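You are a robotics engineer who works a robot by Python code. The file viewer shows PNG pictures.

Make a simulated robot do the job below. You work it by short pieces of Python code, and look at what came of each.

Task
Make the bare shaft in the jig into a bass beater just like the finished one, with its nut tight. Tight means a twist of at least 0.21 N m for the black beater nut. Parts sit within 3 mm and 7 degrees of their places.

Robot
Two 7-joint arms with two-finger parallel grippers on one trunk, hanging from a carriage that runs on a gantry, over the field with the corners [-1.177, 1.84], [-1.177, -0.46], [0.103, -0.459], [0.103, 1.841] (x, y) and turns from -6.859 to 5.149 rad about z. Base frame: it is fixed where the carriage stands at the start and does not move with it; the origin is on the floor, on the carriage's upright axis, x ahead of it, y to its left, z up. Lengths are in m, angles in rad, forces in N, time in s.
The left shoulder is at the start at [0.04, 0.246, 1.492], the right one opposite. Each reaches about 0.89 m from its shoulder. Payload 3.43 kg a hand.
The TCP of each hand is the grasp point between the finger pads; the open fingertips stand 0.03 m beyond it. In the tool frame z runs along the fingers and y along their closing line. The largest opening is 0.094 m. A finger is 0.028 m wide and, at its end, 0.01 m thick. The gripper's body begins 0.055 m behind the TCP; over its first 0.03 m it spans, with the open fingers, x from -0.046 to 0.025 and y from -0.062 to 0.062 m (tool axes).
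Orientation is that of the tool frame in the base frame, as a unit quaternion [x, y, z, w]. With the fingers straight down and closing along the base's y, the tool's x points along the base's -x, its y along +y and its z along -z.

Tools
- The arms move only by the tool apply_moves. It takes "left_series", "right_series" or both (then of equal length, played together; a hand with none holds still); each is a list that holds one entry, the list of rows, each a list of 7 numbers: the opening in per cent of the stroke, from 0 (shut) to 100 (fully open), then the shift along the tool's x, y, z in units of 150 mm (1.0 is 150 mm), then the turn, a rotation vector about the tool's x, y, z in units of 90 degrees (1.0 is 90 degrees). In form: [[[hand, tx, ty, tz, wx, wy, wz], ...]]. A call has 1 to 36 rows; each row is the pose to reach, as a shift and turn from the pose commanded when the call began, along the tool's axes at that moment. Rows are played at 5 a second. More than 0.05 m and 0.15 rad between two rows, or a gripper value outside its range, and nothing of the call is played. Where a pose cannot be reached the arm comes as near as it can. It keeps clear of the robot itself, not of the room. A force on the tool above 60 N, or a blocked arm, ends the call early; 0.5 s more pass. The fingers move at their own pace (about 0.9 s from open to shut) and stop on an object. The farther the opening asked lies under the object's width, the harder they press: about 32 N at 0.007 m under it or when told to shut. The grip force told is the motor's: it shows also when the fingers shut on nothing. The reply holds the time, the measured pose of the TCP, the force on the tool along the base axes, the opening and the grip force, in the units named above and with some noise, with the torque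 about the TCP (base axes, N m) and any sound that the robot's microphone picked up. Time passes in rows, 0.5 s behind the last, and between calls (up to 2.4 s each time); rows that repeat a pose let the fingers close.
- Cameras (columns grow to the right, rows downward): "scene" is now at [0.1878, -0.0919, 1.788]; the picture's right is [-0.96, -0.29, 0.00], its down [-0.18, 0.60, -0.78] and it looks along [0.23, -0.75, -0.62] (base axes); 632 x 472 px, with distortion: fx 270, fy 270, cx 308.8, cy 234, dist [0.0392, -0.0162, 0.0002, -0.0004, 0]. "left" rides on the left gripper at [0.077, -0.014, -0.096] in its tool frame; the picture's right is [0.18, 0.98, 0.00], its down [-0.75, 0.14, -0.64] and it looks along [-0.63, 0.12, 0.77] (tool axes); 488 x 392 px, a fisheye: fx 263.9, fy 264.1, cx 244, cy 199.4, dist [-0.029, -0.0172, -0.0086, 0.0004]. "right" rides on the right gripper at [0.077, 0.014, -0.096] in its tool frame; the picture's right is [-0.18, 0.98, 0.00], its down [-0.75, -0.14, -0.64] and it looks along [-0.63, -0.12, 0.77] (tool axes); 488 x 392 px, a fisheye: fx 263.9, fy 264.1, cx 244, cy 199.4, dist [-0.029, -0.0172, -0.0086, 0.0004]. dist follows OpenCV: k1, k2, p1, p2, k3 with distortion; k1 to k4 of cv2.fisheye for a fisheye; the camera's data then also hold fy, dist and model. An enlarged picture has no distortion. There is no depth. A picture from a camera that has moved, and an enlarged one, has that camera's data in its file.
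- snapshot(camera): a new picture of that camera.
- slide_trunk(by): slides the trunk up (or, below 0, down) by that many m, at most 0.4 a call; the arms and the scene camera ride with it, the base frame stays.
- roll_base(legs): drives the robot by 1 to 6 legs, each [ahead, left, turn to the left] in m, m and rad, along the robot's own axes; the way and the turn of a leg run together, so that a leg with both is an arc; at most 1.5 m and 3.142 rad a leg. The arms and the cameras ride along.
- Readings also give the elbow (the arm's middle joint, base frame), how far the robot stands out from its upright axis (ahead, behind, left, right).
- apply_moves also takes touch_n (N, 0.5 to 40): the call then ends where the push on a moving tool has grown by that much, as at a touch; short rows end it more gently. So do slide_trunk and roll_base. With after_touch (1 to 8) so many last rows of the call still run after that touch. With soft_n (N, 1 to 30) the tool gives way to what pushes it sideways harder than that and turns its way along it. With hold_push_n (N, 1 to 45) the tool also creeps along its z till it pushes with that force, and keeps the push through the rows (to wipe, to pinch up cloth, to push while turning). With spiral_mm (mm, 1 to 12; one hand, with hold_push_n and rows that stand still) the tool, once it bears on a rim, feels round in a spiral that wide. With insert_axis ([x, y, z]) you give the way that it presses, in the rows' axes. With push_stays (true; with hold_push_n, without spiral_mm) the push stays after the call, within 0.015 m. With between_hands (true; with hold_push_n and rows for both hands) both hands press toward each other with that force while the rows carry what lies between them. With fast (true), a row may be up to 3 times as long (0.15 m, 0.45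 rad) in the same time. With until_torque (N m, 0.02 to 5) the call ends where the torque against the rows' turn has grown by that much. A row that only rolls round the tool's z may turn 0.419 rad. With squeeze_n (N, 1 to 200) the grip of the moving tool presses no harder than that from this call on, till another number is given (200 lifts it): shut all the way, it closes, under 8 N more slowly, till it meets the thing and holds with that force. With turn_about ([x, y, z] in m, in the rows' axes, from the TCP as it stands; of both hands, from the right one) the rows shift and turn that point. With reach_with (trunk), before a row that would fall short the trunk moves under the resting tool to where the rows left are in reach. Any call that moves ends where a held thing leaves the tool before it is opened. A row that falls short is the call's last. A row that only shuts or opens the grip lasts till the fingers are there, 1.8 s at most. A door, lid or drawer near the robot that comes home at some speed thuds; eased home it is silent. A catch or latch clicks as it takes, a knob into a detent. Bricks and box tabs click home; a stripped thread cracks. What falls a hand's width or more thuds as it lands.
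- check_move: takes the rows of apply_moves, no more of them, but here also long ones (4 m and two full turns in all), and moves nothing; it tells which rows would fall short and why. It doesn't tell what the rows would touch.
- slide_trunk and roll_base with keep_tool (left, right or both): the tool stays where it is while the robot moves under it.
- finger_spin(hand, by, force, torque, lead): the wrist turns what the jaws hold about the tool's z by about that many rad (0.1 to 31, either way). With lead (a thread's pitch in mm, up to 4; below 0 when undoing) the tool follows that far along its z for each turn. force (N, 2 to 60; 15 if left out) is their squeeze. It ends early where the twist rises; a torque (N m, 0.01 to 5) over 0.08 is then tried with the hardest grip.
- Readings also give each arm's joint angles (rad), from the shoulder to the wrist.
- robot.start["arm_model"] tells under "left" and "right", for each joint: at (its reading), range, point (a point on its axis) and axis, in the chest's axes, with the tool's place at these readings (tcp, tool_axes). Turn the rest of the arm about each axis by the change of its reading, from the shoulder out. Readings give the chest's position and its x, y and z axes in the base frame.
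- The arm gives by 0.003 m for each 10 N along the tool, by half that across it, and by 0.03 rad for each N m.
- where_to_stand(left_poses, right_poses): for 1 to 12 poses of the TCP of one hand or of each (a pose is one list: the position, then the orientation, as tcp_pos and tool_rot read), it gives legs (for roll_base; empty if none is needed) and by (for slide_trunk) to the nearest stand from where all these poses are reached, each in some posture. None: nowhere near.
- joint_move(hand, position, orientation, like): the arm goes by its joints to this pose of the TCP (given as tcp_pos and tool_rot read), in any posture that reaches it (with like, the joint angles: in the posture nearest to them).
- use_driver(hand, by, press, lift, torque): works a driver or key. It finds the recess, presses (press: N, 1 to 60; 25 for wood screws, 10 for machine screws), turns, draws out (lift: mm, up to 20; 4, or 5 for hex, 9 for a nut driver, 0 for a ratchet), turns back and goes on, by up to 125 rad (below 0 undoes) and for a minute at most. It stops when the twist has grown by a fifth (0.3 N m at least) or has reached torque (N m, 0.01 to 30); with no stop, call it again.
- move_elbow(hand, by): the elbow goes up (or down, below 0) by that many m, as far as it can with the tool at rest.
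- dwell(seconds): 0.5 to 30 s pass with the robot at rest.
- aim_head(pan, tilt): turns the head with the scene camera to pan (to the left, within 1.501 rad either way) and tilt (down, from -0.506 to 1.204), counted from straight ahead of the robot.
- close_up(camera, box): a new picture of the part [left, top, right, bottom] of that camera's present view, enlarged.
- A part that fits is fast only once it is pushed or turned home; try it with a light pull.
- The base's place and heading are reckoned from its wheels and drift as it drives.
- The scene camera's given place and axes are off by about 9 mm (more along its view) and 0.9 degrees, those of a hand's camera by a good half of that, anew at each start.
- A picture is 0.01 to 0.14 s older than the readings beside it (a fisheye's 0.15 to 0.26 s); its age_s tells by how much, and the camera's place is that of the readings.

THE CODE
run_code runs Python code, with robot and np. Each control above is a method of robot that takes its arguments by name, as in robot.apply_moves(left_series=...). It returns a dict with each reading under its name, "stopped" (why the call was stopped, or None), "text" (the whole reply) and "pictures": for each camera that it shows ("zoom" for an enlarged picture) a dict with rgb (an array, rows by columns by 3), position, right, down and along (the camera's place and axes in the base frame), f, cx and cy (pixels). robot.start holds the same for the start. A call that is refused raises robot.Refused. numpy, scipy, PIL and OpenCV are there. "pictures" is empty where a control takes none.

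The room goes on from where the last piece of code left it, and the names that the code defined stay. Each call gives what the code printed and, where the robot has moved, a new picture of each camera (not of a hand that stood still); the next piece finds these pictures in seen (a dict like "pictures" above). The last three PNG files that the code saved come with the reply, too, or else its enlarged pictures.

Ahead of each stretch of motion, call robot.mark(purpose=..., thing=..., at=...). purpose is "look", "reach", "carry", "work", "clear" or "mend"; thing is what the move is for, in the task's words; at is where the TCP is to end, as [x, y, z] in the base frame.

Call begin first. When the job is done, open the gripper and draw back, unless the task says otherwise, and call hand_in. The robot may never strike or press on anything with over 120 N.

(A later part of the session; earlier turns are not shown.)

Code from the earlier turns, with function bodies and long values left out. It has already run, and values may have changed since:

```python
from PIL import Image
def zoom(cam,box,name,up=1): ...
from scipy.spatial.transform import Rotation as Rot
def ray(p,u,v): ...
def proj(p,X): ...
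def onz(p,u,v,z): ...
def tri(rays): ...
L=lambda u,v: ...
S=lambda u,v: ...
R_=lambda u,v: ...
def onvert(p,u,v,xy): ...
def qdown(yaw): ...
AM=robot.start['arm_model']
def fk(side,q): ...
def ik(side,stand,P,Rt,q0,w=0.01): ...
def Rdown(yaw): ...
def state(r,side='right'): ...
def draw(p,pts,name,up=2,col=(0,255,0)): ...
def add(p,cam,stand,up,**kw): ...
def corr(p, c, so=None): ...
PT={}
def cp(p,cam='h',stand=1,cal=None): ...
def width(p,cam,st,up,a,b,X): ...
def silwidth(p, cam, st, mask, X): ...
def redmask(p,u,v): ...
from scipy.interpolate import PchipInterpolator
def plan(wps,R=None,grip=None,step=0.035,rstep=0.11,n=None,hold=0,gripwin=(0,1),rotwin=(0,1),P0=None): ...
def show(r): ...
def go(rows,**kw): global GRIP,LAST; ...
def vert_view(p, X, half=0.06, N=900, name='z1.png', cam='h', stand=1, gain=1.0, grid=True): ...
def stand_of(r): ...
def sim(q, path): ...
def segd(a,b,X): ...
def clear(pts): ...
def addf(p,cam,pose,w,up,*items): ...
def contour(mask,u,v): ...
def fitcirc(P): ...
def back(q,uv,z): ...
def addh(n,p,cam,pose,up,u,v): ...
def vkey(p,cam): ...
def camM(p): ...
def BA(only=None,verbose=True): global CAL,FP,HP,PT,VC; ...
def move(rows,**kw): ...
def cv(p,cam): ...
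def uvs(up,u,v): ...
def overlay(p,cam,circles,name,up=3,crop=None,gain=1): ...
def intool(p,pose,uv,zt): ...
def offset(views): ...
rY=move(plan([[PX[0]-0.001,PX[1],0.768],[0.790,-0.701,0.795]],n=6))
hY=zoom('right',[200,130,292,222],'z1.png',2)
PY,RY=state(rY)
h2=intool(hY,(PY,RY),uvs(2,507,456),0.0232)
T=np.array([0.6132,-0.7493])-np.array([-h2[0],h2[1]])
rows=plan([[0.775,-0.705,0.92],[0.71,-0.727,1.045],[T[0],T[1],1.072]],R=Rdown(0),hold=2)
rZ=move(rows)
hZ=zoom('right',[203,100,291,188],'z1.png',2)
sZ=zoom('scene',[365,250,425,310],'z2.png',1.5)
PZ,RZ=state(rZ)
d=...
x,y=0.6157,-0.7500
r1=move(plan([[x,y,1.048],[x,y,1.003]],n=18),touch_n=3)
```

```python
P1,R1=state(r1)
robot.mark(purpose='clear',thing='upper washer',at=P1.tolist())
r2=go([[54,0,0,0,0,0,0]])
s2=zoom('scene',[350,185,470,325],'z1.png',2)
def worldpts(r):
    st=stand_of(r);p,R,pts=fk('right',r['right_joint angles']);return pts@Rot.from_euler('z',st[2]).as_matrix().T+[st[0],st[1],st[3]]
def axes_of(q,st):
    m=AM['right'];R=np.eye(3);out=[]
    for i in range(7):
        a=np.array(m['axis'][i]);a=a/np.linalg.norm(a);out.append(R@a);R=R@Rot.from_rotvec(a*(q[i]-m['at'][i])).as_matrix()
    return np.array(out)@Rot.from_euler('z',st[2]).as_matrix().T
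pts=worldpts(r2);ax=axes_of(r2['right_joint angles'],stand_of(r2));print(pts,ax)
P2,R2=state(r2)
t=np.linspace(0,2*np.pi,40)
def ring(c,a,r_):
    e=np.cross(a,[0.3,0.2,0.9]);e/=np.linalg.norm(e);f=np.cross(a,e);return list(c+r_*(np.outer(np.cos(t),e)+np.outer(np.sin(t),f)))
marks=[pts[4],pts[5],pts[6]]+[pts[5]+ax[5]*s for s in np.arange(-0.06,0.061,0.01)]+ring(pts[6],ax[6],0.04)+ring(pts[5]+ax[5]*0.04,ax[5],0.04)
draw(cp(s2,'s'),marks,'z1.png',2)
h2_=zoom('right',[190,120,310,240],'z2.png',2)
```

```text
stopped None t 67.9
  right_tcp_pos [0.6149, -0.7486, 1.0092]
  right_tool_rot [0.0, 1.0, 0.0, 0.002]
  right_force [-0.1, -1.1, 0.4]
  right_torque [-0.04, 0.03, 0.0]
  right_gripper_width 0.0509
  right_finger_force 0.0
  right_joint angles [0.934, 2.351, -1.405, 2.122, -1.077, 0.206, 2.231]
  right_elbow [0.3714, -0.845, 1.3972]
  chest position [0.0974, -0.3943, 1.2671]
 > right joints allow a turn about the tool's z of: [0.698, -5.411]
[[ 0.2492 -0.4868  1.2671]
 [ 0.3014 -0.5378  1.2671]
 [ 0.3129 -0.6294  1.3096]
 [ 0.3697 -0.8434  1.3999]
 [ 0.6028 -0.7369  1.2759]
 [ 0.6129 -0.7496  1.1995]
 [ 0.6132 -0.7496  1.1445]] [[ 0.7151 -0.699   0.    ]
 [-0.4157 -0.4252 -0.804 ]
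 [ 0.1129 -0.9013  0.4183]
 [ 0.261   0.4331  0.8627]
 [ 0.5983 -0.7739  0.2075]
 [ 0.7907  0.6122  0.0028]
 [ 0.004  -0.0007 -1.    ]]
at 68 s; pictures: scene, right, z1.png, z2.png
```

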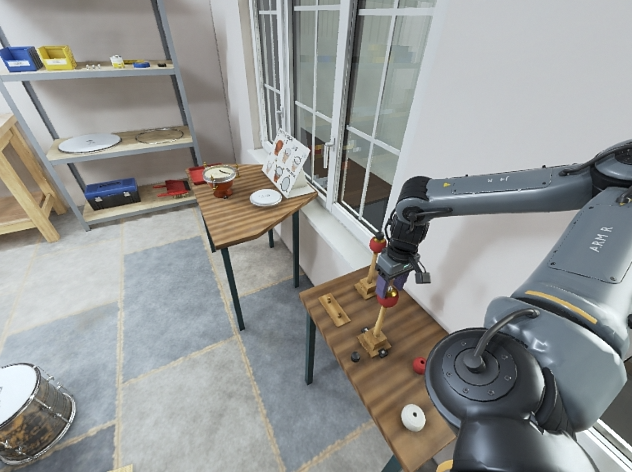

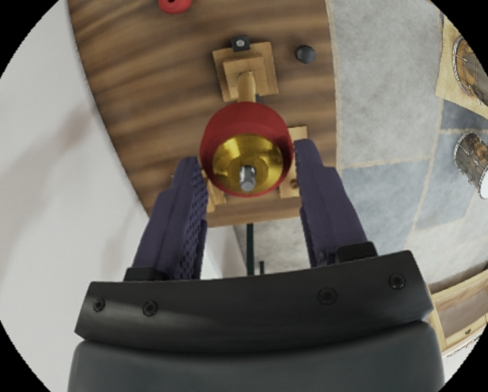

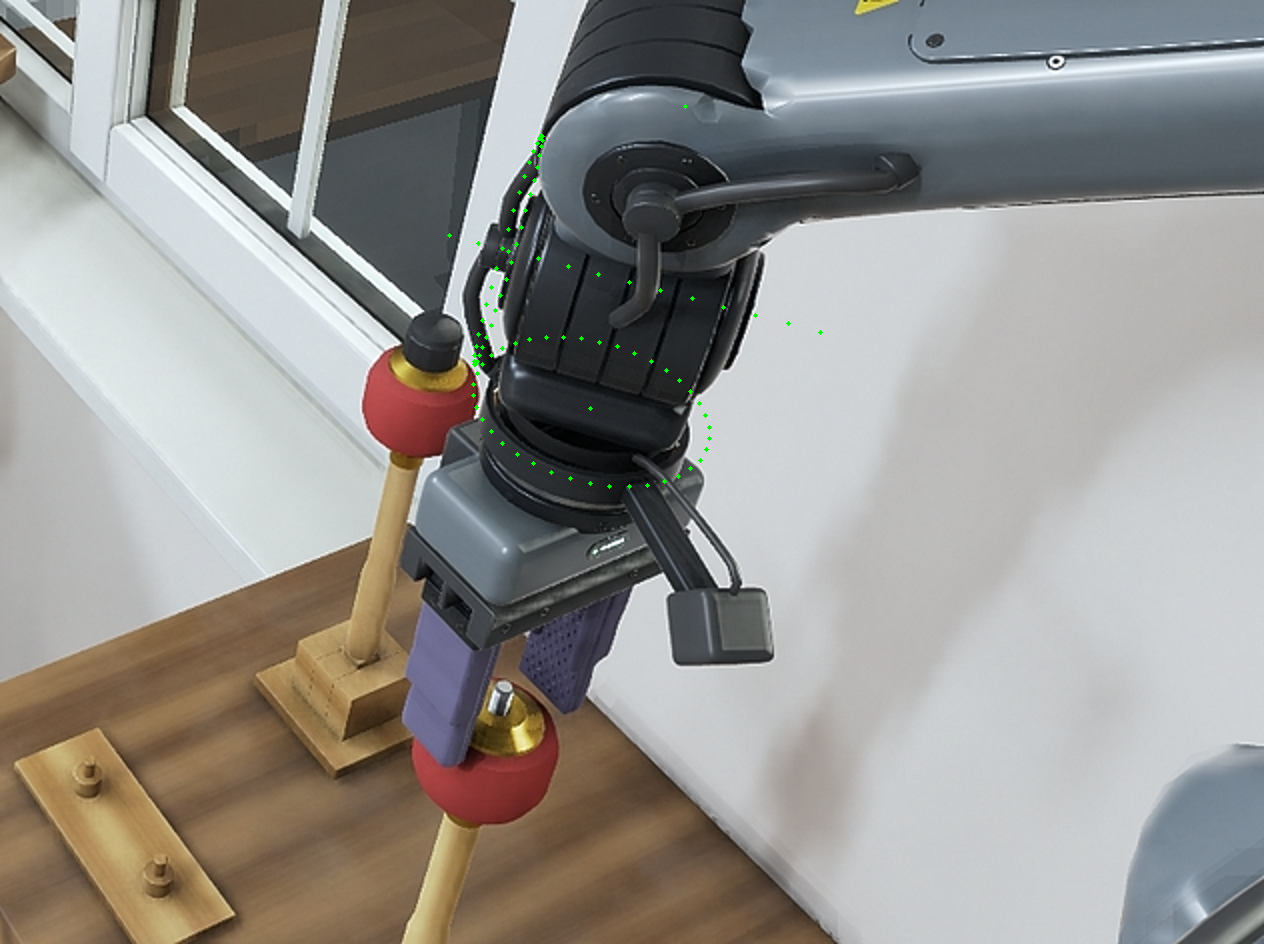

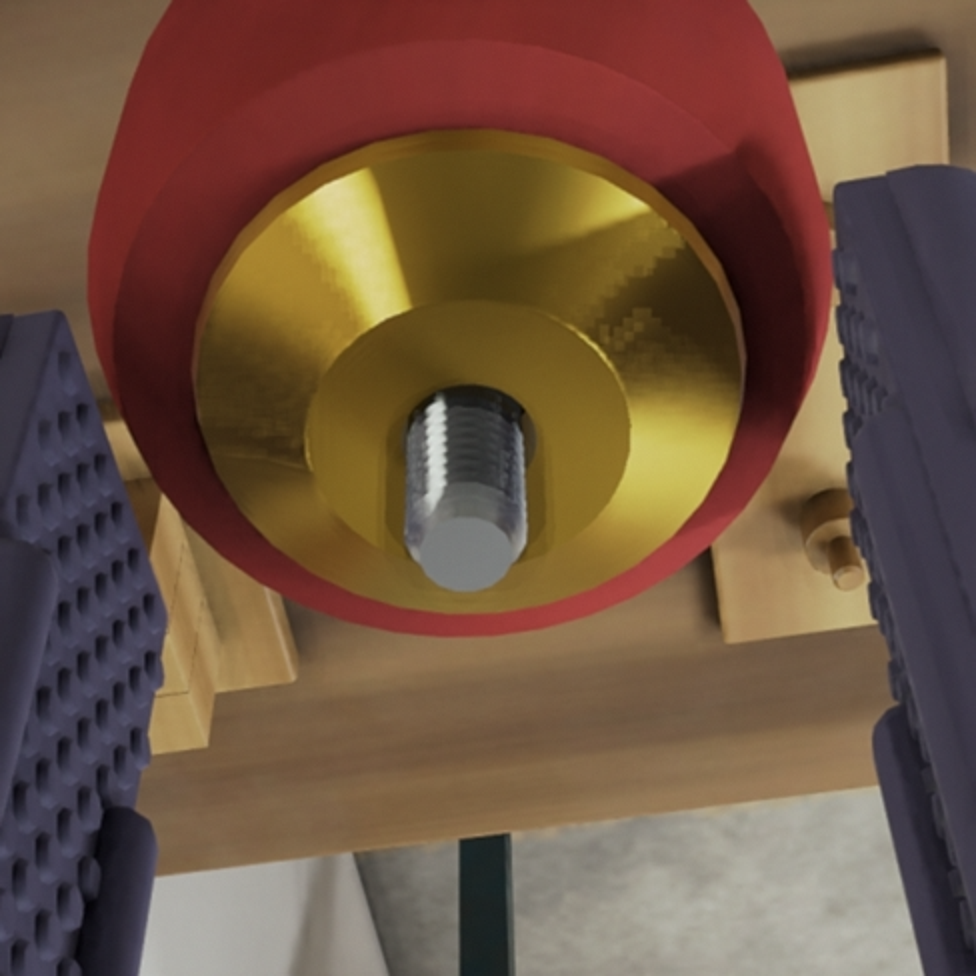

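```python
from scipy.spatial import cKDTree
def cyl(c,a,r_,h0,h1,n=48):
    a=a/np.linalg.norm(a);e=np.cross(a,[0.3,0.2,0.9]);e/=np.linalg.norm(e);f=np.cross(a,e);t=np.linspace(0,2*np.pi,n,endpoint=False)
    ci=np.outer(np.cos(t),e)+np.outer(np.sin(t),f)
    return np.vstack([c+a*h+r_*ci for h in np.linspace(h0,h1,max(2,int((h1-h0)/0.005)))]+[c+a*h+rr*ci for h in(h0,h1) for rr in np.arange(0,r_,0.006)])
Z=np.array([0,0,1.]);o_=np.array([0.6132,-0.7500,0])
obst=cKDTree(np.vstack([cyl(o_,Z,0.028,0.945,0.969),cyl(o_,Z,0.025,0.938,0.976),cyl(o_,Z,0.0195,0.93,0.982),cyl(o_,Z,0.012,0.98,0.986),cyl(o_,Z,0.004,0.98,0.998),cyl(o_,Z,0.01,0.77,0.93)]))
def box(P,R,x0,x1,y0,y1,z0,z1):
    g=np.stack(np.meshgrid(np.linspace(x0,x1,12),np.linspace(y0,y1,20),np.linspace(z0,z1,10)),-1).reshape(-1,3);return P+g@R.T
def clearance(q,st):
    Rb=Rot.from_euler('z',st[2]).as_matrix();o=np.array([st[0],st[1],st[3]])
    P,R,pts=fk('right',q);P=Rb@P+o;R=Rb@R;pts=pts@Rb.T+o;ax=axes_of(q,st)
    fa=pts[3]-pts[4]
    parts={'body':box(P,R,-.046,.025,-.062,.062,-.115,-.055),'box':box(P,R,-.065,0,-.025,.025,-.135,-.085),'cam':box(P,R,.06,.11,-.01,.04,-.125,-.085),'j7':cyl(pts[6],ax[6],0.04,-0.02,0.02),'j6':cyl(pts[5],ax[5],0.036,-.042,.042),'hub':cyl(pts[5],ax[5],0.02,0,.052),'j5':cyl(pts[4],ax[4],0.038,-.042,.042),'hub5':cyl(pts[4],ax[4],0.02,-.052,0),'fore':cyl(pts[4],fa,0.042,0.03,np.linalg.norm(fa))}
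    return {k:round(float(obst.query(v)[0].min()),3) for k,v in parts.items()}
N=PT['nut'];print(N)
wp=[[0.613,-0.745,1.045],[0.60,-0.66,1.04],[0.59,-0.625,0.93],[0.594,-0.645,0.82],[N[0],N[1],0.79],[N[0],N[1],0.754]]
rows=plan(wp,R=Rdown(0));st=stand_of(r2)
W=[P2+R2@np.array(w_[1:4])*0.15 for w_ in rows]
o=sim(r2['right_joint angles'],[(st,w_,Rdown(0)) for w_ in W])
for w_,(q,e,pts) in zip(W,o): print(w_.round(3),q.round(2),round(e,4),pts[3].round(2),clearance(q,st))
print(robot.check_move(right_series=[rows])['text'])
```

```text
[ 0.5971 -0.6639  0.7391]
[ 0.614 -0.748  1.031] [ 0.92  2.38 -1.34  2.13 -1.12  0.25  2.23] 0.0 [ 0.36 -0.84  1.41] {'body': 0.088, 'box': 0.118, 'cam': 0.13, 'j7': 0.148, 'j6': 0.187, 'hub': 0.203, 'j5': 0.256, 'hub5': 0.273, 'fore': 0.276}
[ 0.613 -0.745  1.045] [ 0.92  2.4  -1.3   2.14 -1.15  0.28  2.24] 0.0 [ 0.36 -0.84  1.41] {'body': 0.102, 'box': 0.132, 'cam': 0.143, 'j7': 0.162, 'j6': 0.201, 'hub': 0.217, 'j5': 0.269, 'hub5': 0.286, 'fore': 0.288}
[ 0.611 -0.736  1.045] [ 0.92  2.39 -1.28  2.17 -1.15  0.27  2.27] 0.0 [ 0.36 -0.84  1.41] {'body': 0.102, 'box': 0.132, 'cam': 0.144, 'j7': 0.162, 'j6': 0.201, 'hub': 0.217, 'j5': 0.271, 'hub5': 0.288, 'fore': 0.288}
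[ 0.608 -0.71   1.044] [ 0.92  2.36 -1.24  2.23 -1.17  0.26  2.36] 0.0 [ 0.37 -0.84  1.41] {'body': 0.101, 'box': 0.131, 'cam': 0.148, 'j7': 0.161, 'j6': 0.202, 'hub': 0.219, 'j5': 0.276, 'hub5': 0.294, 'fore': 0.288}
[ 0.603 -0.678  1.042] [ 0.91  2.32 -1.19  2.29 -1.19  0.23  2.47] 0.0 [ 0.38 -0.84  1.4 ] {'body': 0.099, 'box': 0.136, 'cam': 0.157, 'j7': 0.162, 'j6': 0.203, 'hub': 0.224, 'j5': 0.283, 'hub5': 0.301, 'fore': 0.289}
[ 0.599 -0.656  1.038] [ 0.91  2.28 -1.16  2.33 -1.2   0.21  2.55] 0.0 [ 0.4  -0.84  1.4 ] {'body': 0.099, 'box': 0.141, 'cam': 0.165, 'j7': 0.163, 'j6': 0.204, 'hub': 0.228, 'j5': 0.285, 'hub5': 0.303, 'fore': 0.289}
[ 0.595 -0.643  1.018] [ 0.9   2.23 -1.2   2.35 -1.17  0.15  2.6 ] 0.0 [ 0.41 -0.84  1.39] {'body': 0.085, 'box': 0.131, 'cam': 0.16, 'j7': 0.149, 'j6': 0.188, 'hub': 0.216, 'j5': 0.268, 'hub5': 0.288, 'fore': 0.273}
[ 0.592 -0.631  0.981] [ 0.88  2.15 -1.28  2.35 -1.1   0.04  2.63] 0.0 [ 0.43 -0.83  1.38] {'body': 0.065, 'box': 0.112, 'cam': 0.142, 'j7': 0.124, 'j6': 0.159, 'hub': 0.191, 'j5': 0.233, 'hub5': 0.258, 'fore': 0.243}
[ 0.59  -0.625  0.941] [ 0.85  2.07 -1.38  2.31 -1.01 -0.06  2.63] 0.0 [ 0.46 -0.83  1.36] {'body': 0.043, 'box': 0.09, 'cam': 0.127, 'j7': 0.1, 'j6': 0.129, 'hub': 0.164, 'j5': 0.194, 'hub5': 0.224, 'fore': 0.209}
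[ 0.59  -0.626  0.908] [ 0.83  2.01 -1.47  2.27 -0.93 -0.12  2.6 ] 0.0 [ 0.47 -0.82  1.35] {'body': 0.034, 'box': 0.075, 'cam': 0.116, 'j7': 0.077, 'j6': 0.105, 'hub': 0.141, 'j5': 0.161, 'hub5': 0.194, 'fore': 0.18}
[ 0.591 -0.63   0.877] [ 0.8   1.95 -1.54  2.21 -0.84 -0.17  2.57] 0.0 [ 0.49 -0.81  1.33] {'body': 0.03, 'box': 0.067, 'cam': 0.109, 'j7': 0.058, 'j6': 0.08, 'hub': 0.116, 'j5': 0.129, 'hub5': 0.165, 'fore': 0.151}
[ 0.592 -0.637  0.848] [ 0.78  1.9  -1.61  2.14 -0.76 -0.19  2.53] 0.0 [ 0.5  -0.81  1.32] {'body': 0.023, 'box': 0.06, 'cam': 0.103, 'j7': 0.047, 'j6': 0.057, 'hub': 0.094, 'j5': 0.1, 'hub5': 0.138, 'fore': 0.125}
[ 0.594 -0.644  0.824] [ 0.76  1.85 -1.66  2.08 -0.69 -0.2   2.5 ] 0.0 [ 0.51 -0.8   1.31] {'body': 0.017, 'box': 0.053, 'cam': 0.097, 'j7': 0.04, 'j6': 0.038, 'hub': 0.076, 'j5': 0.076, 'hub5': 0.116, 'fore': 0.103}
[ 0.596 -0.656  0.805] [ 0.74  1.82 -1.71  2.03 -0.62 -0.19  2.46] 0.0 [ 0.51 -0.8   1.3 ] {'body': 0.016, 'box': 0.041, 'cam': 0.088, 'j7': 0.028, 'j6': 0.02, 'hub': 0.057, 'j5': 0.054, 'hub5': 0.094, 'fore': 0.084}
[ 0.597 -0.664  0.788] [ 0.72  1.79 -1.74  1.98 -0.56 -0.18  2.44] 0.0 [ 0.52 -0.8   1.3 ] {'body': 0.014, 'box': 0.039, 'cam': 0.086, 'j7': 0.02, 'j6': 0.008, 'hub': 0.046, 'j5': 0.037, 'hub5': 0.077, 'fore': 0.068}
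[ 0.597 -0.664  0.771] [ 0.71  1.74 -1.77  1.94 -0.52 -0.19  2.44] 0.0 [ 0.53 -0.79  1.28] {'body': 0.014, 'box': 0.048, 'cam': 0.093, 'j7': 0.026, 'j6': 0.007, 'hub': 0.045, 'j5': 0.025, 'hub5': 0.065, 'fore': 0.054}
[ 0.597 -0.664  0.754] [ 0.69  1.7  -1.79  1.89 -0.49 -0.19  2.44] 0.0 [ 0.54 -0.78  1.27] {'body': 0.014, 'box': 0.051, 'cam': 0.098, 'j7': 0.035, 'j6': 0.007, 'hub': 0.045, 'j5': 0.013, 'hub5': 0.054, 'fore': 0.041}
every row is in reach
at 68 s; pictures: scene
```

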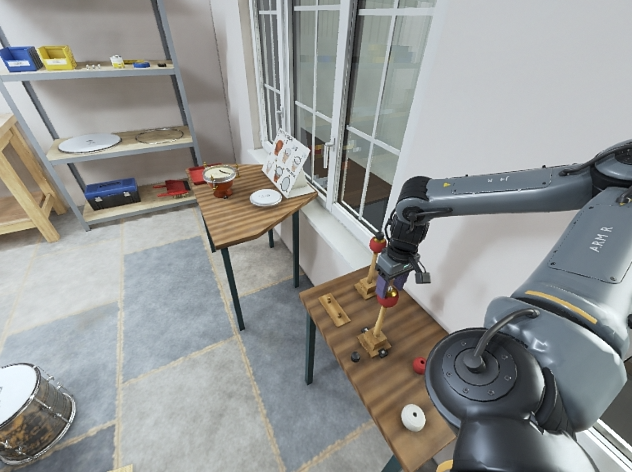

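```python
Rt=Rot.from_euler('x',-0.06).as_matrix()@Rdown(0)
wp=[[0.614,-0.746,1.042],[0.60,-0.665,1.04],[0.59,-0.628,0.93],[0.594,-0.642,0.835],[N[0],N[1]+0.003,0.80]]
rows=plan(wp,R=Rt,rotwin=(0.15,0.7),hold=2)
for i,row in enumerate(rows): row[0]=54 if i<3 else 45
W=[P2+R2@np.array(w_[1:4])*0.15 for w_ in rows]+[np.array([N[0],N[1],0.754])]
Rs=[R2@Rot.from_rotvec(np.array(w_[4:7])*np.pi/2).as_matrix() for w_ in rows]+[Rt]
o=sim(r2['right_joint angles'],[(st,w_,R_) for w_,R_ in zip(W,Rs)])
cl=[min(clearance(q,st).values()) for q,e,pts in o];print(np.round(W,3),cl)
if min(cl)>0.012:
    robot.mark(purpose='reach',thing='black beater nut',at=wp[-1])
    r3=move(rows)
    h3=zoom('right',[185,75,315,205],'z1.png',2)
    s3=zoom('scene',[315,255,435,385],'z2.png',2)
```

```text
[[ 0.615 -0.748  1.031]
 [ 0.614 -0.746  1.042]
 [ 0.612 -0.733  1.042]
 [ 0.607 -0.704  1.041]
 [ 0.601 -0.672  1.04 ]
 [ 0.598 -0.655  1.034]
 [ 0.594 -0.642  1.005]
 [ 0.591 -0.632  0.965]
 [ 0.59  -0.628  0.929]
 [ 0.591 -0.63   0.899]
 [ 0.592 -0.634  0.872]
 [ 0.593 -0.639  0.848]
 [ 0.594 -0.644  0.829]
 [ 0.596 -0.652  0.814]
 [ 0.597 -0.661  0.8  ]
 [ 0.597 -0.661  0.8  ]
 [ 0.597 -0.661  0.8  ]
 [ 0.597 -0.664  0.754]] [0.088, 0.099, 0.099, 0.099, 0.099, 0.097, 0.078, 0.057, 0.04, 0.034, 0.03, 0.027, 0.023, 0.019, 0.019, 0.019, 0.019, 0.016]
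stopped None t 71.5
  right_tcp_pos [0.5977, -0.6614, 0.7999]
  right_tool_rot [-0.002, 1.0, -0.03, -0.001]
  right_force [0.3, 0.0, 0.6]
  right_torque [-0.02, 0.01, 0.01]
  right_gripper_width 0.0427
  right_finger_force 0.0
  right_joint angles [0.653, 1.791, -1.63, 2.019, -0.66, -0.232, 2.494]
  right_elbow [0.5248, -0.7938, 1.2996]
  chest position [0.0974, -0.3943, 1.2672]
 > right joints allow a turn about the tool's z of: [0.524, -5.585]
at 71 s; pictures: scene, right, z1.png, z2.png
```

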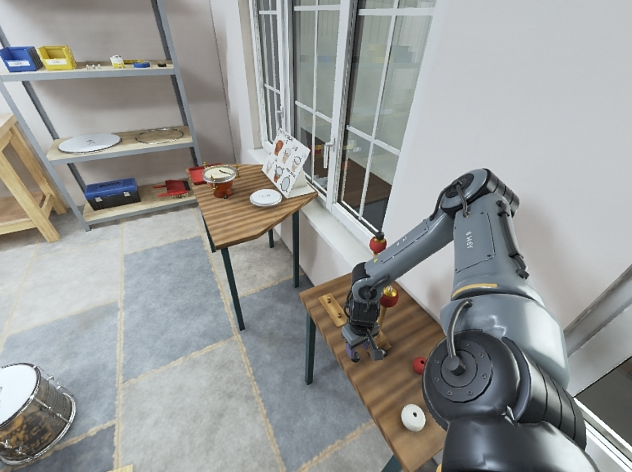

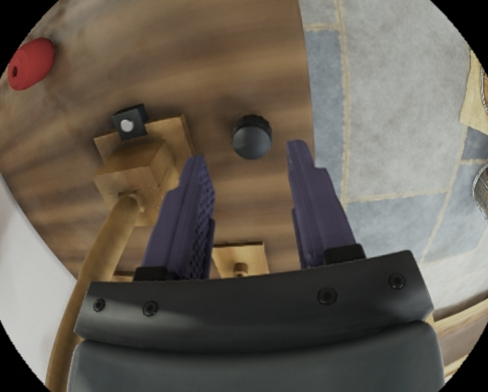

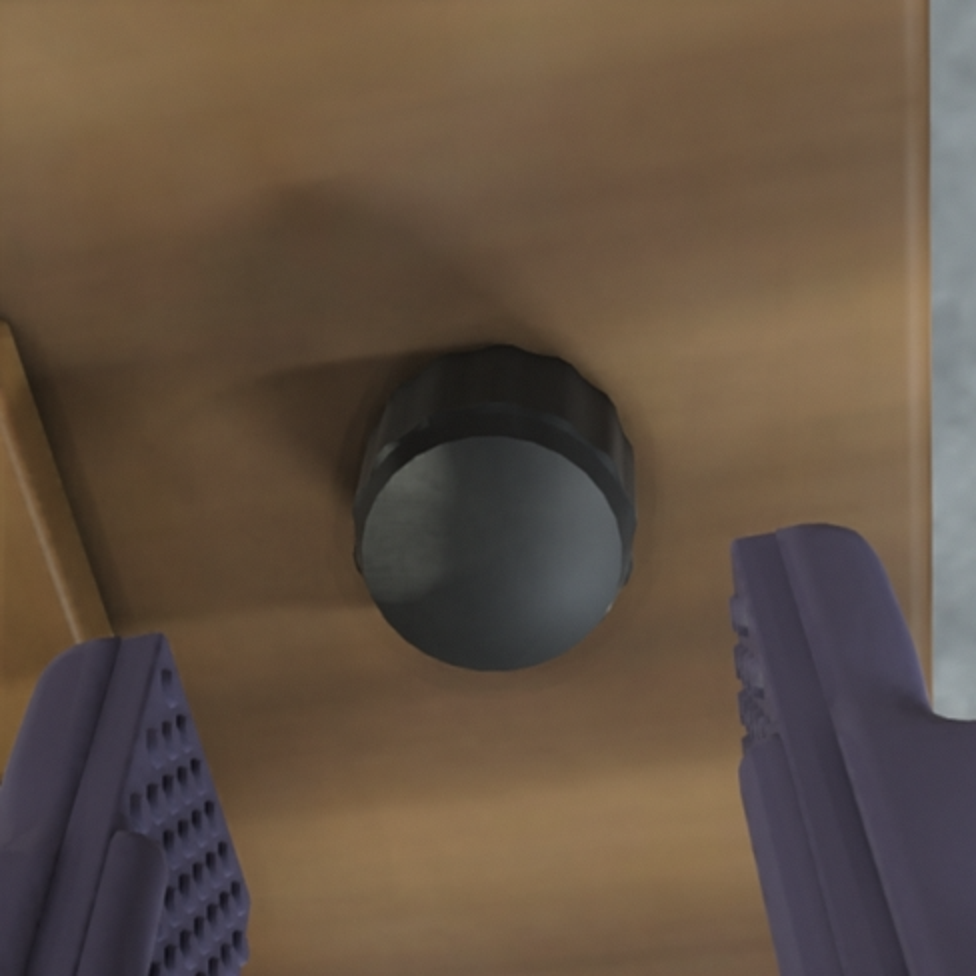

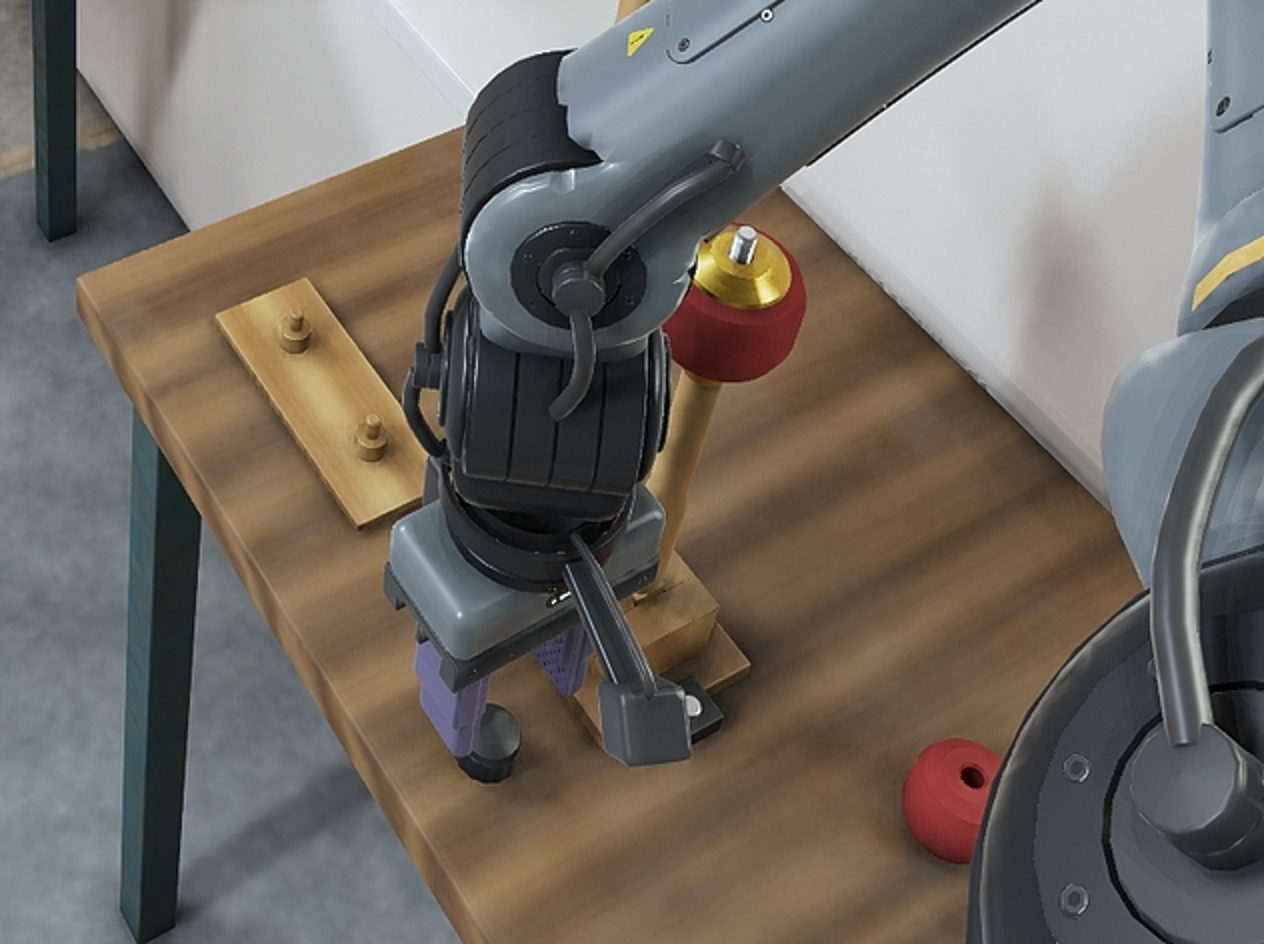

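```python
add(h3,'h',1,2,nut=(492,555))
BA(only=['nut'])
ring_px=np.array([(363,555),(621,553),(492,436),(494,670),(400,470),(585,472),(400,635),(585,637)],float)
c,_=fitcirc(back(cp(h3),(ring_px+.5)/2-.5,0.739)[:,:2]);print(c)
print(clearance(r3['right_joint angles'],stand_of(r3)))
tgt=[c[0],c[1]+0.0015,0.754]
robot.mark(purpose='reach',thing='black beater nut',at=tgt)
r4=move(plan([tgt],n=10,hold=2),touch_n=3)
h4=zoom('right',[195,120,305,230],'z1.png',2)
s4=zoom('scene',[325,270,425,380],'z2.png',1.5)
```

```text
cal [-0.0031 -0.0038  0.0019  0.0067 -0.0031 -0.0066 -0.0006  0.0101 -0.0032  0.007   0.0126 -0.0153  0.      0.0017 -0.0013] 
sd [0.0003 0.0004 0.0007 0.0017 0.0017 0.0015 0.0013 0.0012 0.0012 0.0012 0.0014 0.0013 0.0015 0.0019 0.002 ] 
finger [0.0136 0.0011 0.0297 1.    ] rms 0.57 tool obs [0.8 1.6 1.8 1.1 0.6 2.3 1.  0.3 0.7 1.  1.1 0.2 1.5 0.9 2.  0.7 0.5 0.5 2.2 0.2 0.7 0.6 1.1 1.2 2.6 1.2 0.3 3.5]
held {'w1': array([ 0.0004, -0.0003,  0.0234])} [0.0006 0.0003 0.0006]
nut [ 0.5971 -0.6638  0.7391] [0.0005 0.0003 0.0009] [2.4 1.9 3.  0.5 2.  1.6 0.4 0.6 2.3 0.4 0.5 0.2]
[ 0.5971 -0.6634  0.0124]
{'body': 0.018, 'box': 0.044, 'cam': 0.089, 'j7': 0.03, 'j6': 0.023, 'hub': 0.062, 'j5': 0.058, 'hub5': 0.097, 'fore': 0.083}
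stopped None t 74.1
  right_tcp_pos [0.5963, -0.661, 0.7538]
  right_tool_rot [-0.002, 1.0, -0.03, -0.001]
  right_force [0.3, 0.5, -0.2]
  right_torque [0.02, 0.0, 0.01]
  right_gripper_width 0.0427
  right_finger_force 0.1
  right_joint angles [0.609, 1.672, -1.681, 1.909, -0.562, -0.25, 2.48]
  right_elbow [0.5418, -0.776, 1.2696]
  chest position [0.0974, -0.3944, 1.2671]
 > right joints allow a turn about the tool's z of: [0.524, -5.411]
at 74 s; pictures: scene, right, z1.png, z2.png
```

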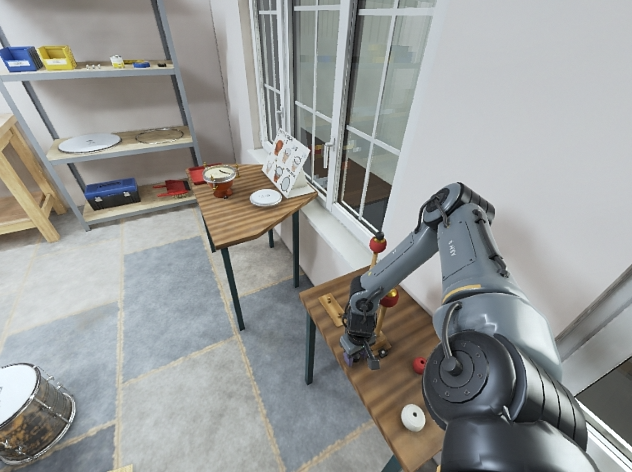

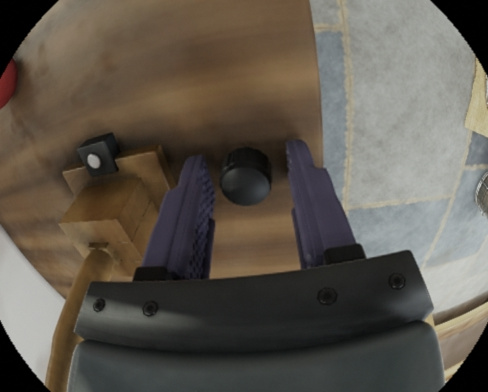

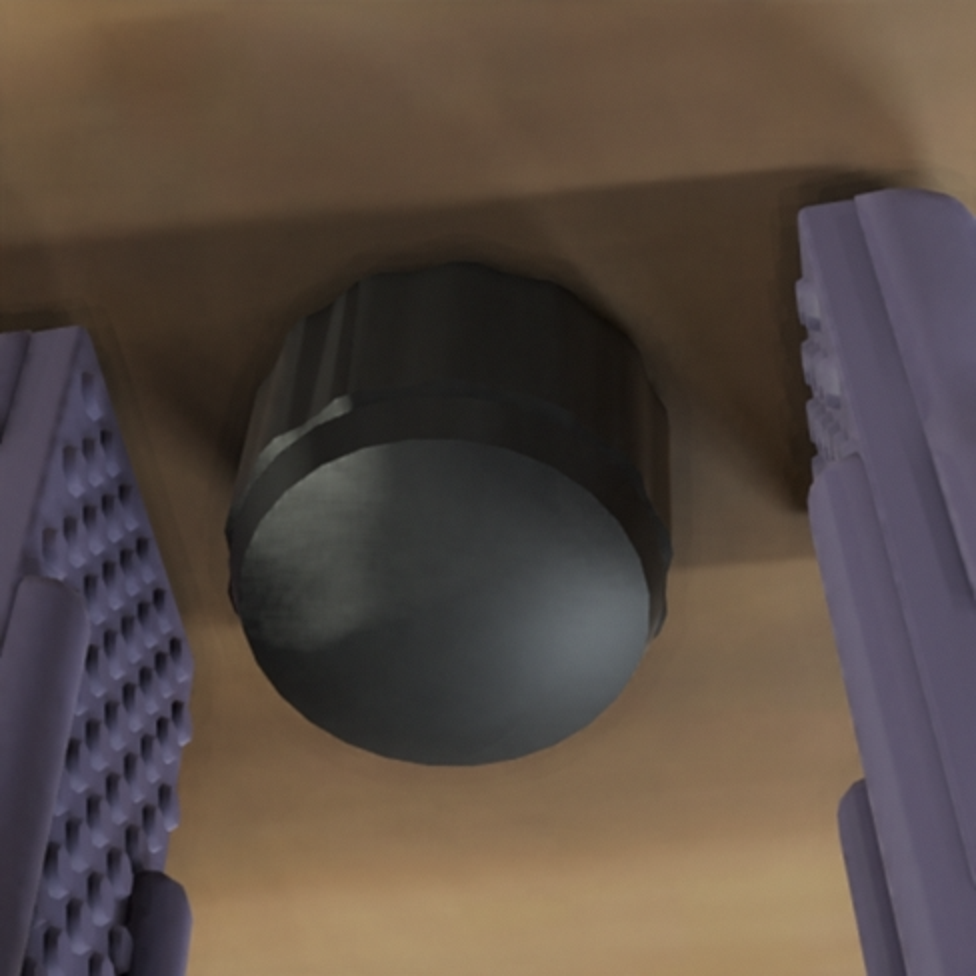

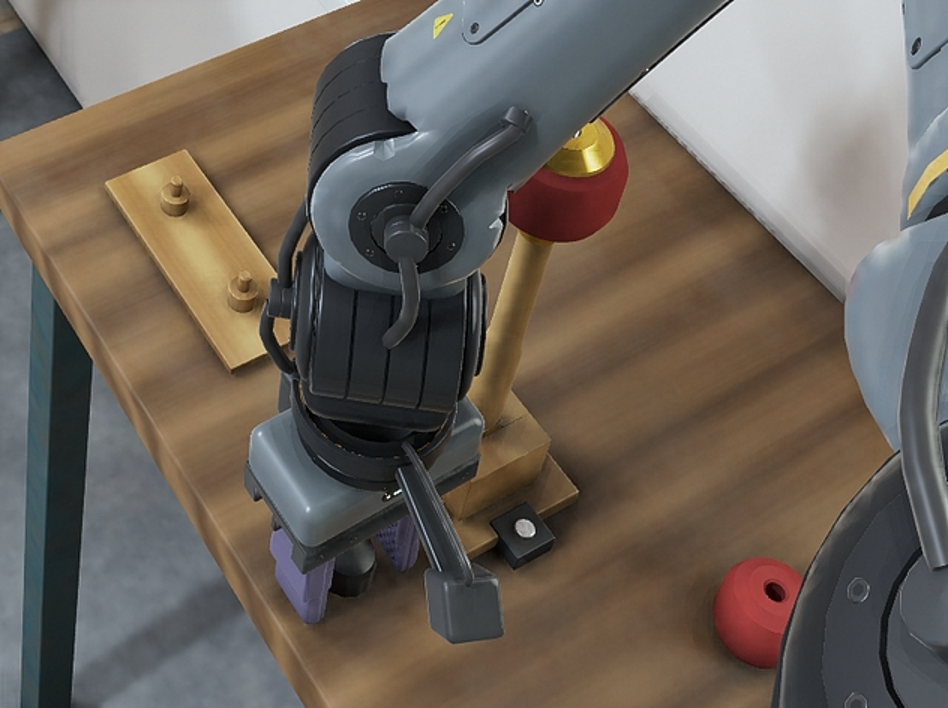

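```python
P4,R4=state(r4)
ring4=np.array([(241,590),(649,612),(430,438),(455,766),(300,476),(580,484),(310,715),(590,722)],float)
print(fitcirc(back(cp(h4),(ring4+.5)/2-.5,0.739)[:,:2]))
r5=go([[0,0,0,0,0,0,0]])
P5,R5=state(r5)
h5=zoom('right',[205,130,290,215],'z1.png',2)
Image.fromarray(np.clip((h5['rgb']/255.)**0.55*255,0,255).astype(np.uint8)).resize((976,976),Image.BICUBIC).save('z1.png')
```

```text
(array([ 0.5981, -0.6646,  0.0125]), np.float64(3.432077341517653e-05))
stopped None t 75.1
  right_tcp_pos [0.5963, -0.661, 0.7539]
  right_tool_rot [-0.002, 1.0, -0.03, -0.001]
  right_force [0.5, -0.4, 0.1]
  right_torque [0.01, -0.01, 0.02]
  right_gripper_width 0.0264
  right_finger_force 32.3
  right_joint angles [0.609, 1.672, -1.681, 1.909, -0.562, -0.25, 2.48]
  right_elbow [0.5418, -0.776, 1.2696]
  chest position [0.0974, -0.3943, 1.2671]
 > right joints allow a turn about the tool's z of: [0.524, -5.411]
at 75 s; pictures: scene, right, z1.png
```

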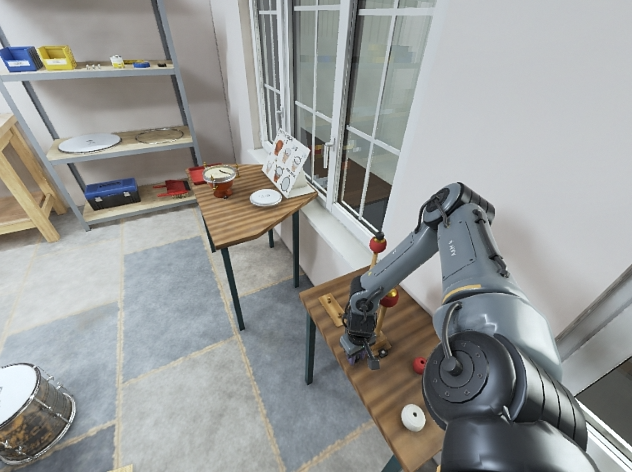

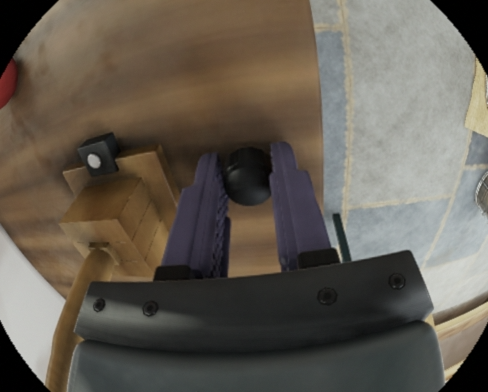

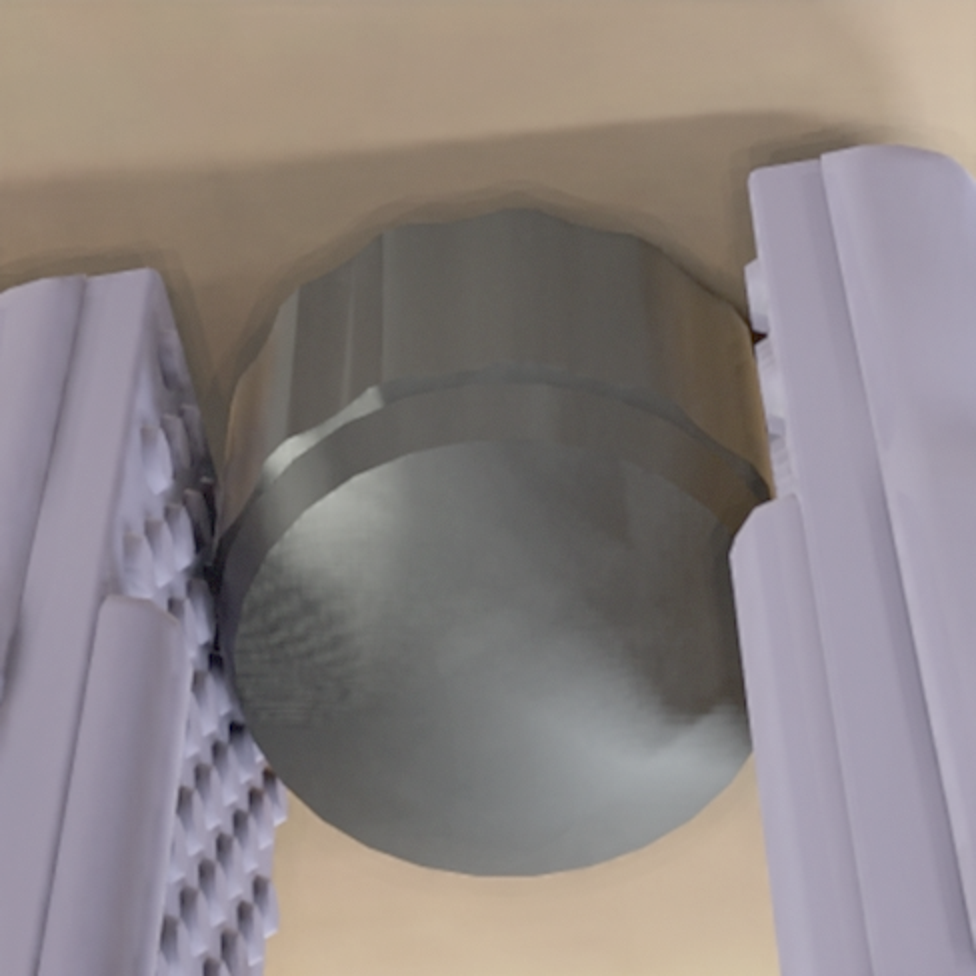

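```python
ring5=np.array([(236,655),(500,440),(510,876),(300,505),(690,500),(290,795),(700,805),(752,745)],float)
def ringtool(p,pose,px,up,zt):
    return fitcirc(np.array([intool(p,pose,uvs(up,*q_),zt)[:2] for q_ in px]))
for zt in(0.0135,0.0145,0.0155): print(zt,ringtool(h5,(P5,R5),ring5,2,zt))
n_t=ringtool(h5,(P5,R5),ring5,2,0.0145)[0]
Ry=Rdown(1.57);T=np.array([0.6132,-0.7495,1.07])-Ry@np.array([n_t[0],n_t[1],0]);print(T)
# positions: rise beside the shaft, then over; the turn only once the hand's body is above the pin
key=np.array([P5,[0.596,-0.657,0.785],[0.593,-0.638,0.84],[0.591,-0.63,0.92],[0.593,-0.638,1.0],[0.602,-0.69,1.062],T])
kt=[0,2,4.2,6.8,10,14.5,19]
f=PchipInterpolator(kt,key);W=f(np.arange(1,20))
Rs=[]
for i in range(1,20):
    a=np.clip((i-7.5)/11.5,0,1);tl=-0.06*(1-np.clip((i-6)/6,0,1))
    Rs.append(Rot.from_euler('x',tl).as_matrix()@Rdown(1.57*a))
rows=[[0.]+[float(v) for v in R5.T@(w_-P5)/0.15]+[float(v) for v in Rot.from_matrix(R5.T@R_).as_rotvec()/(np.pi/2)] for w_,R_ in zip(W,Rs)]
rows+=[rows[-1]]*2
o=sim(r5['right_joint angles'],[(st,w_,R_) for w_,R_ in zip(W,Rs)])
cl=[min(clearance(q,st).values()) for q,e,pts in o];print(np.c_[W.round(3),cl])
if min(cl)>0.012:
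    robot.mark(purpose='carry',thing='black beater nut',at=T.tolist())
    r6=move(rows)
    h6=zoom('right',[198,105,296,210],'z1.png',2)
    s6=zoom('scene',[365,250,425,310],'z2.png',1.5)
```

```text
0.0135 (array([-0.0011, -0.0006,  0.0125]), np.float64(4.004251695905164e-05))
0.0145 (array([-0.0018, -0.0007,  0.0126]), np.float64(4.030727485063081e-05))
0.0155 (array([-0.0026, -0.0008,  0.0127]), np.float64(4.0569806657447284e-05))
[ 0.6125 -0.7513  1.07  ]
[[ 0.596 -0.66   0.767  0.02 ]
 [ 0.596 -0.657  0.785  0.023]
 [ 0.595 -0.649  0.808  0.024]
 [ 0.593 -0.639  0.834  0.028]
 [ 0.592 -0.634  0.864  0.03 ]
 [ 0.591 -0.631  0.896  0.032]
 [ 0.591 -0.63   0.926  0.036]
 [ 0.591 -0.631  0.953  0.049]
 [ 0.592 -0.634  0.979  0.065]
 [ 0.593 -0.638  1.     0.075]
 [ 0.594 -0.645  1.018  0.084]
 [ 0.596 -0.656  1.035  0.096]
 [ 0.599 -0.67   1.05   0.108]
 [ 0.601 -0.683  1.06   0.117]
 [ 0.603 -0.696  1.064  0.121]
 [ 0.605 -0.709  1.066  0.123]
 [ 0.608 -0.723  1.068  0.125]
 [ 0.61  -0.737  1.07   0.127]
 [ 0.612 -0.751  1.07   0.127]]
stopped None t 79.5
  right_tcp_pos [0.6127, -0.7526, 1.07]
  right_tool_rot [-0.707, 0.707, -0.002, 0.001]
  right_force [1.2, 0.1, 0.0]
  right_torque [-0.02, 0.0, -0.02]
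  right_gripper_width 0.0264
  right_finger_force 32.4
  right_joint angles [0.808, 2.471, -1.241, 2.145, -1.08, 0.367, 0.667]
  right_elbow [0.3485, -0.8236, 1.4446]
  chest position [0.0973, -0.3942, 1.2672]
 > right joints allow a turn about the tool's z of: [2.269, -3.665]
at 79 s; pictures: scene, right, z1.png, z2.png
```

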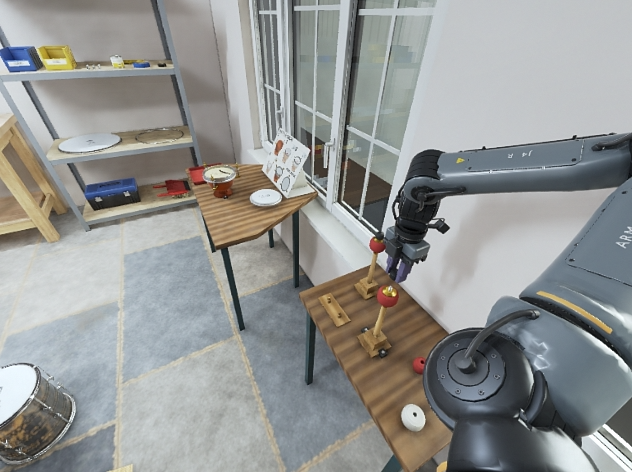

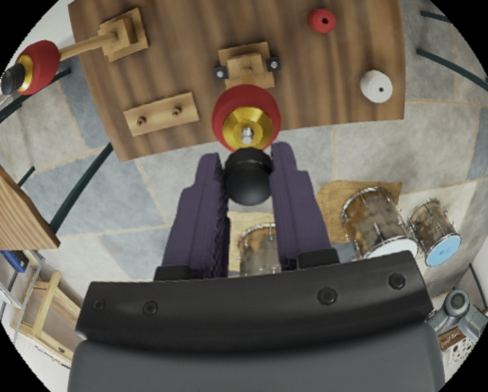

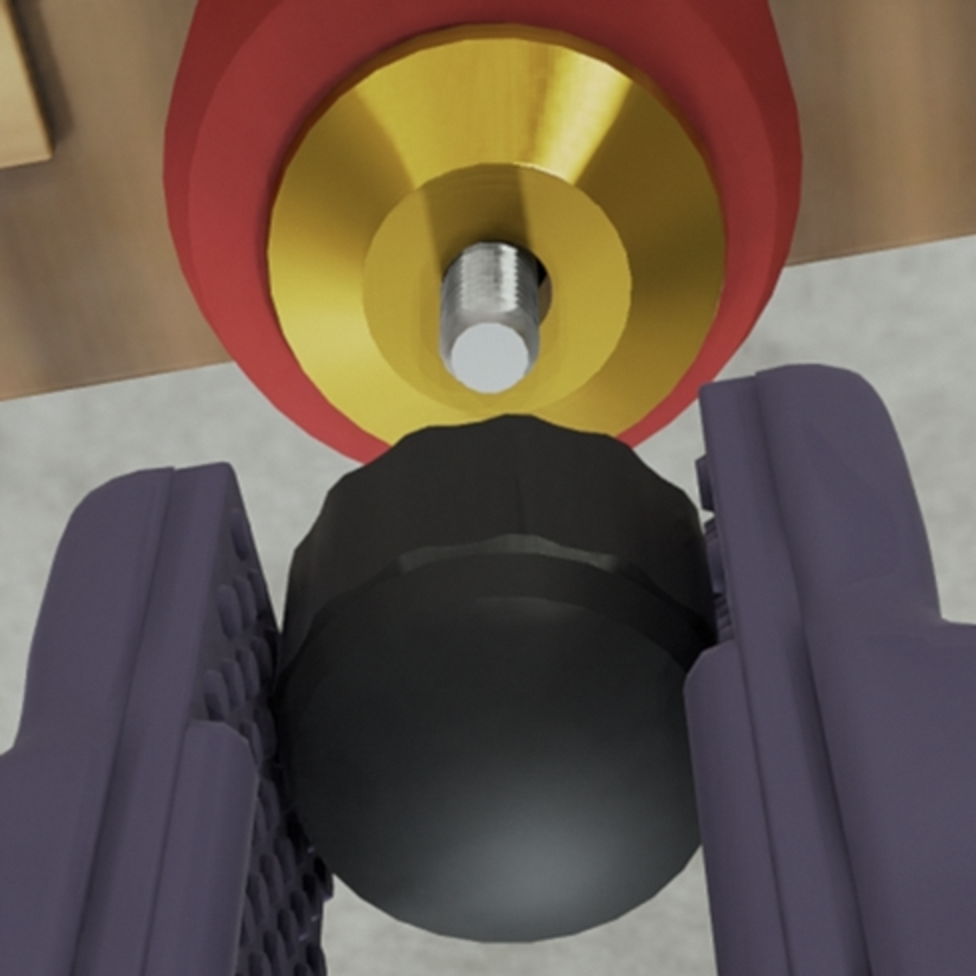

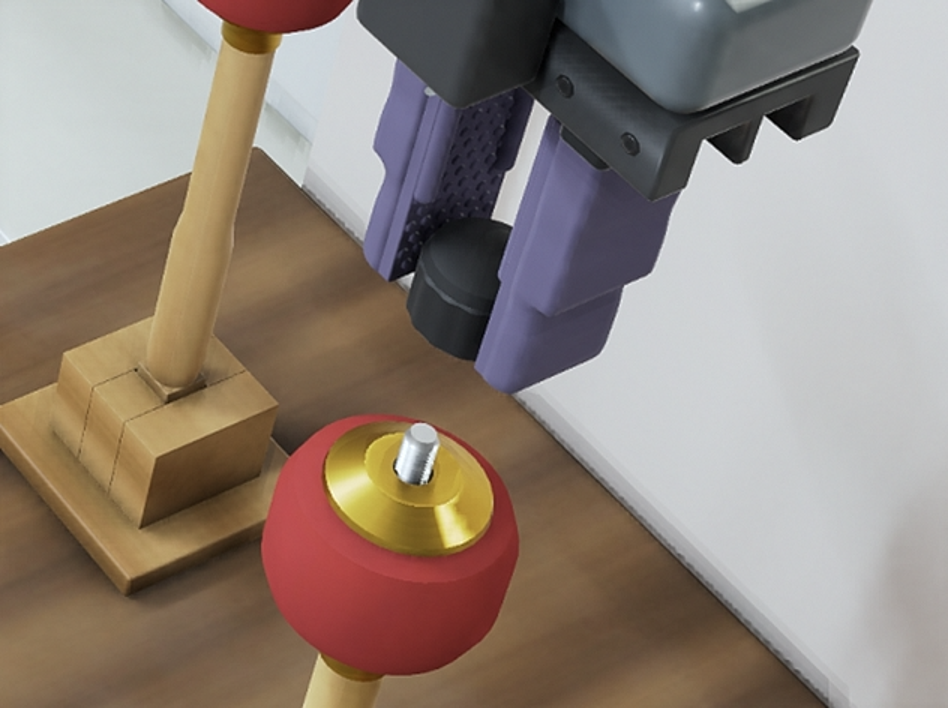

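```python
P6,R6=state(r6)
ring6=np.array([(290,765),(500,597),(505,942),(345,645),(655,648),(335,880),(655,890),(703,840)],float)
for zt in(0.0135,0.0145): print('nut in tool',zt,ringtool(h6,(P6,R6),ring6,2,zt))
q=cp(h6);pin_h=onz(q,*uvs(2,490,358),0.9976);print('pin by hand cam',pin_h,'in tool',R6.T@(pin_h-P6))
qs=cp(s6,'s');print('pin by scene',onz(qs,*uvs(1.5,423,432),0.9976))
Cn=P6+R6@np.array([n_t[0],n_t[1],0.0145]);print('nut top',Cn)
overlay(s6,'s',[(Cn,0.0126),(Cn-[0,0,0.018],0.0138),(onz(qs,*uvs(1.5,423,432),0.9976),0.003)],'z1.png',up=5,crop=(230,120,420,330),gain=1.8)
for sx,sy,u,v in[(-1,-1,389,282),(-1,1,476,372)]:
    print(proj(qs,P6+R6@np.array([sx*.0136,sy*(0.0132+.0011),0.0297]))*1.5+.25,(u,v))
```

```text
nut in tool 0.0135 (array([-0.0005, -0.0008,  0.0123]), np.float64(2.6246024031104966e-05))
nut in tool 0.0145 (array([-0.0012, -0.0009,  0.0124]), np.float64(2.6044388728304127e-05))
pin by hand cam [ 0.6149 -0.749   0.9976] in tool [-0.0037 -0.0019  0.0724]
pin by scene [ 0.6133 -0.7503  0.9976]
nut top [ 0.6135 -0.7508  1.0555]
[[381.488  278.1593]] (389, 282)
[[469.094  365.4383]] (476, 372)
at 79 s; pictures: z1.png
```

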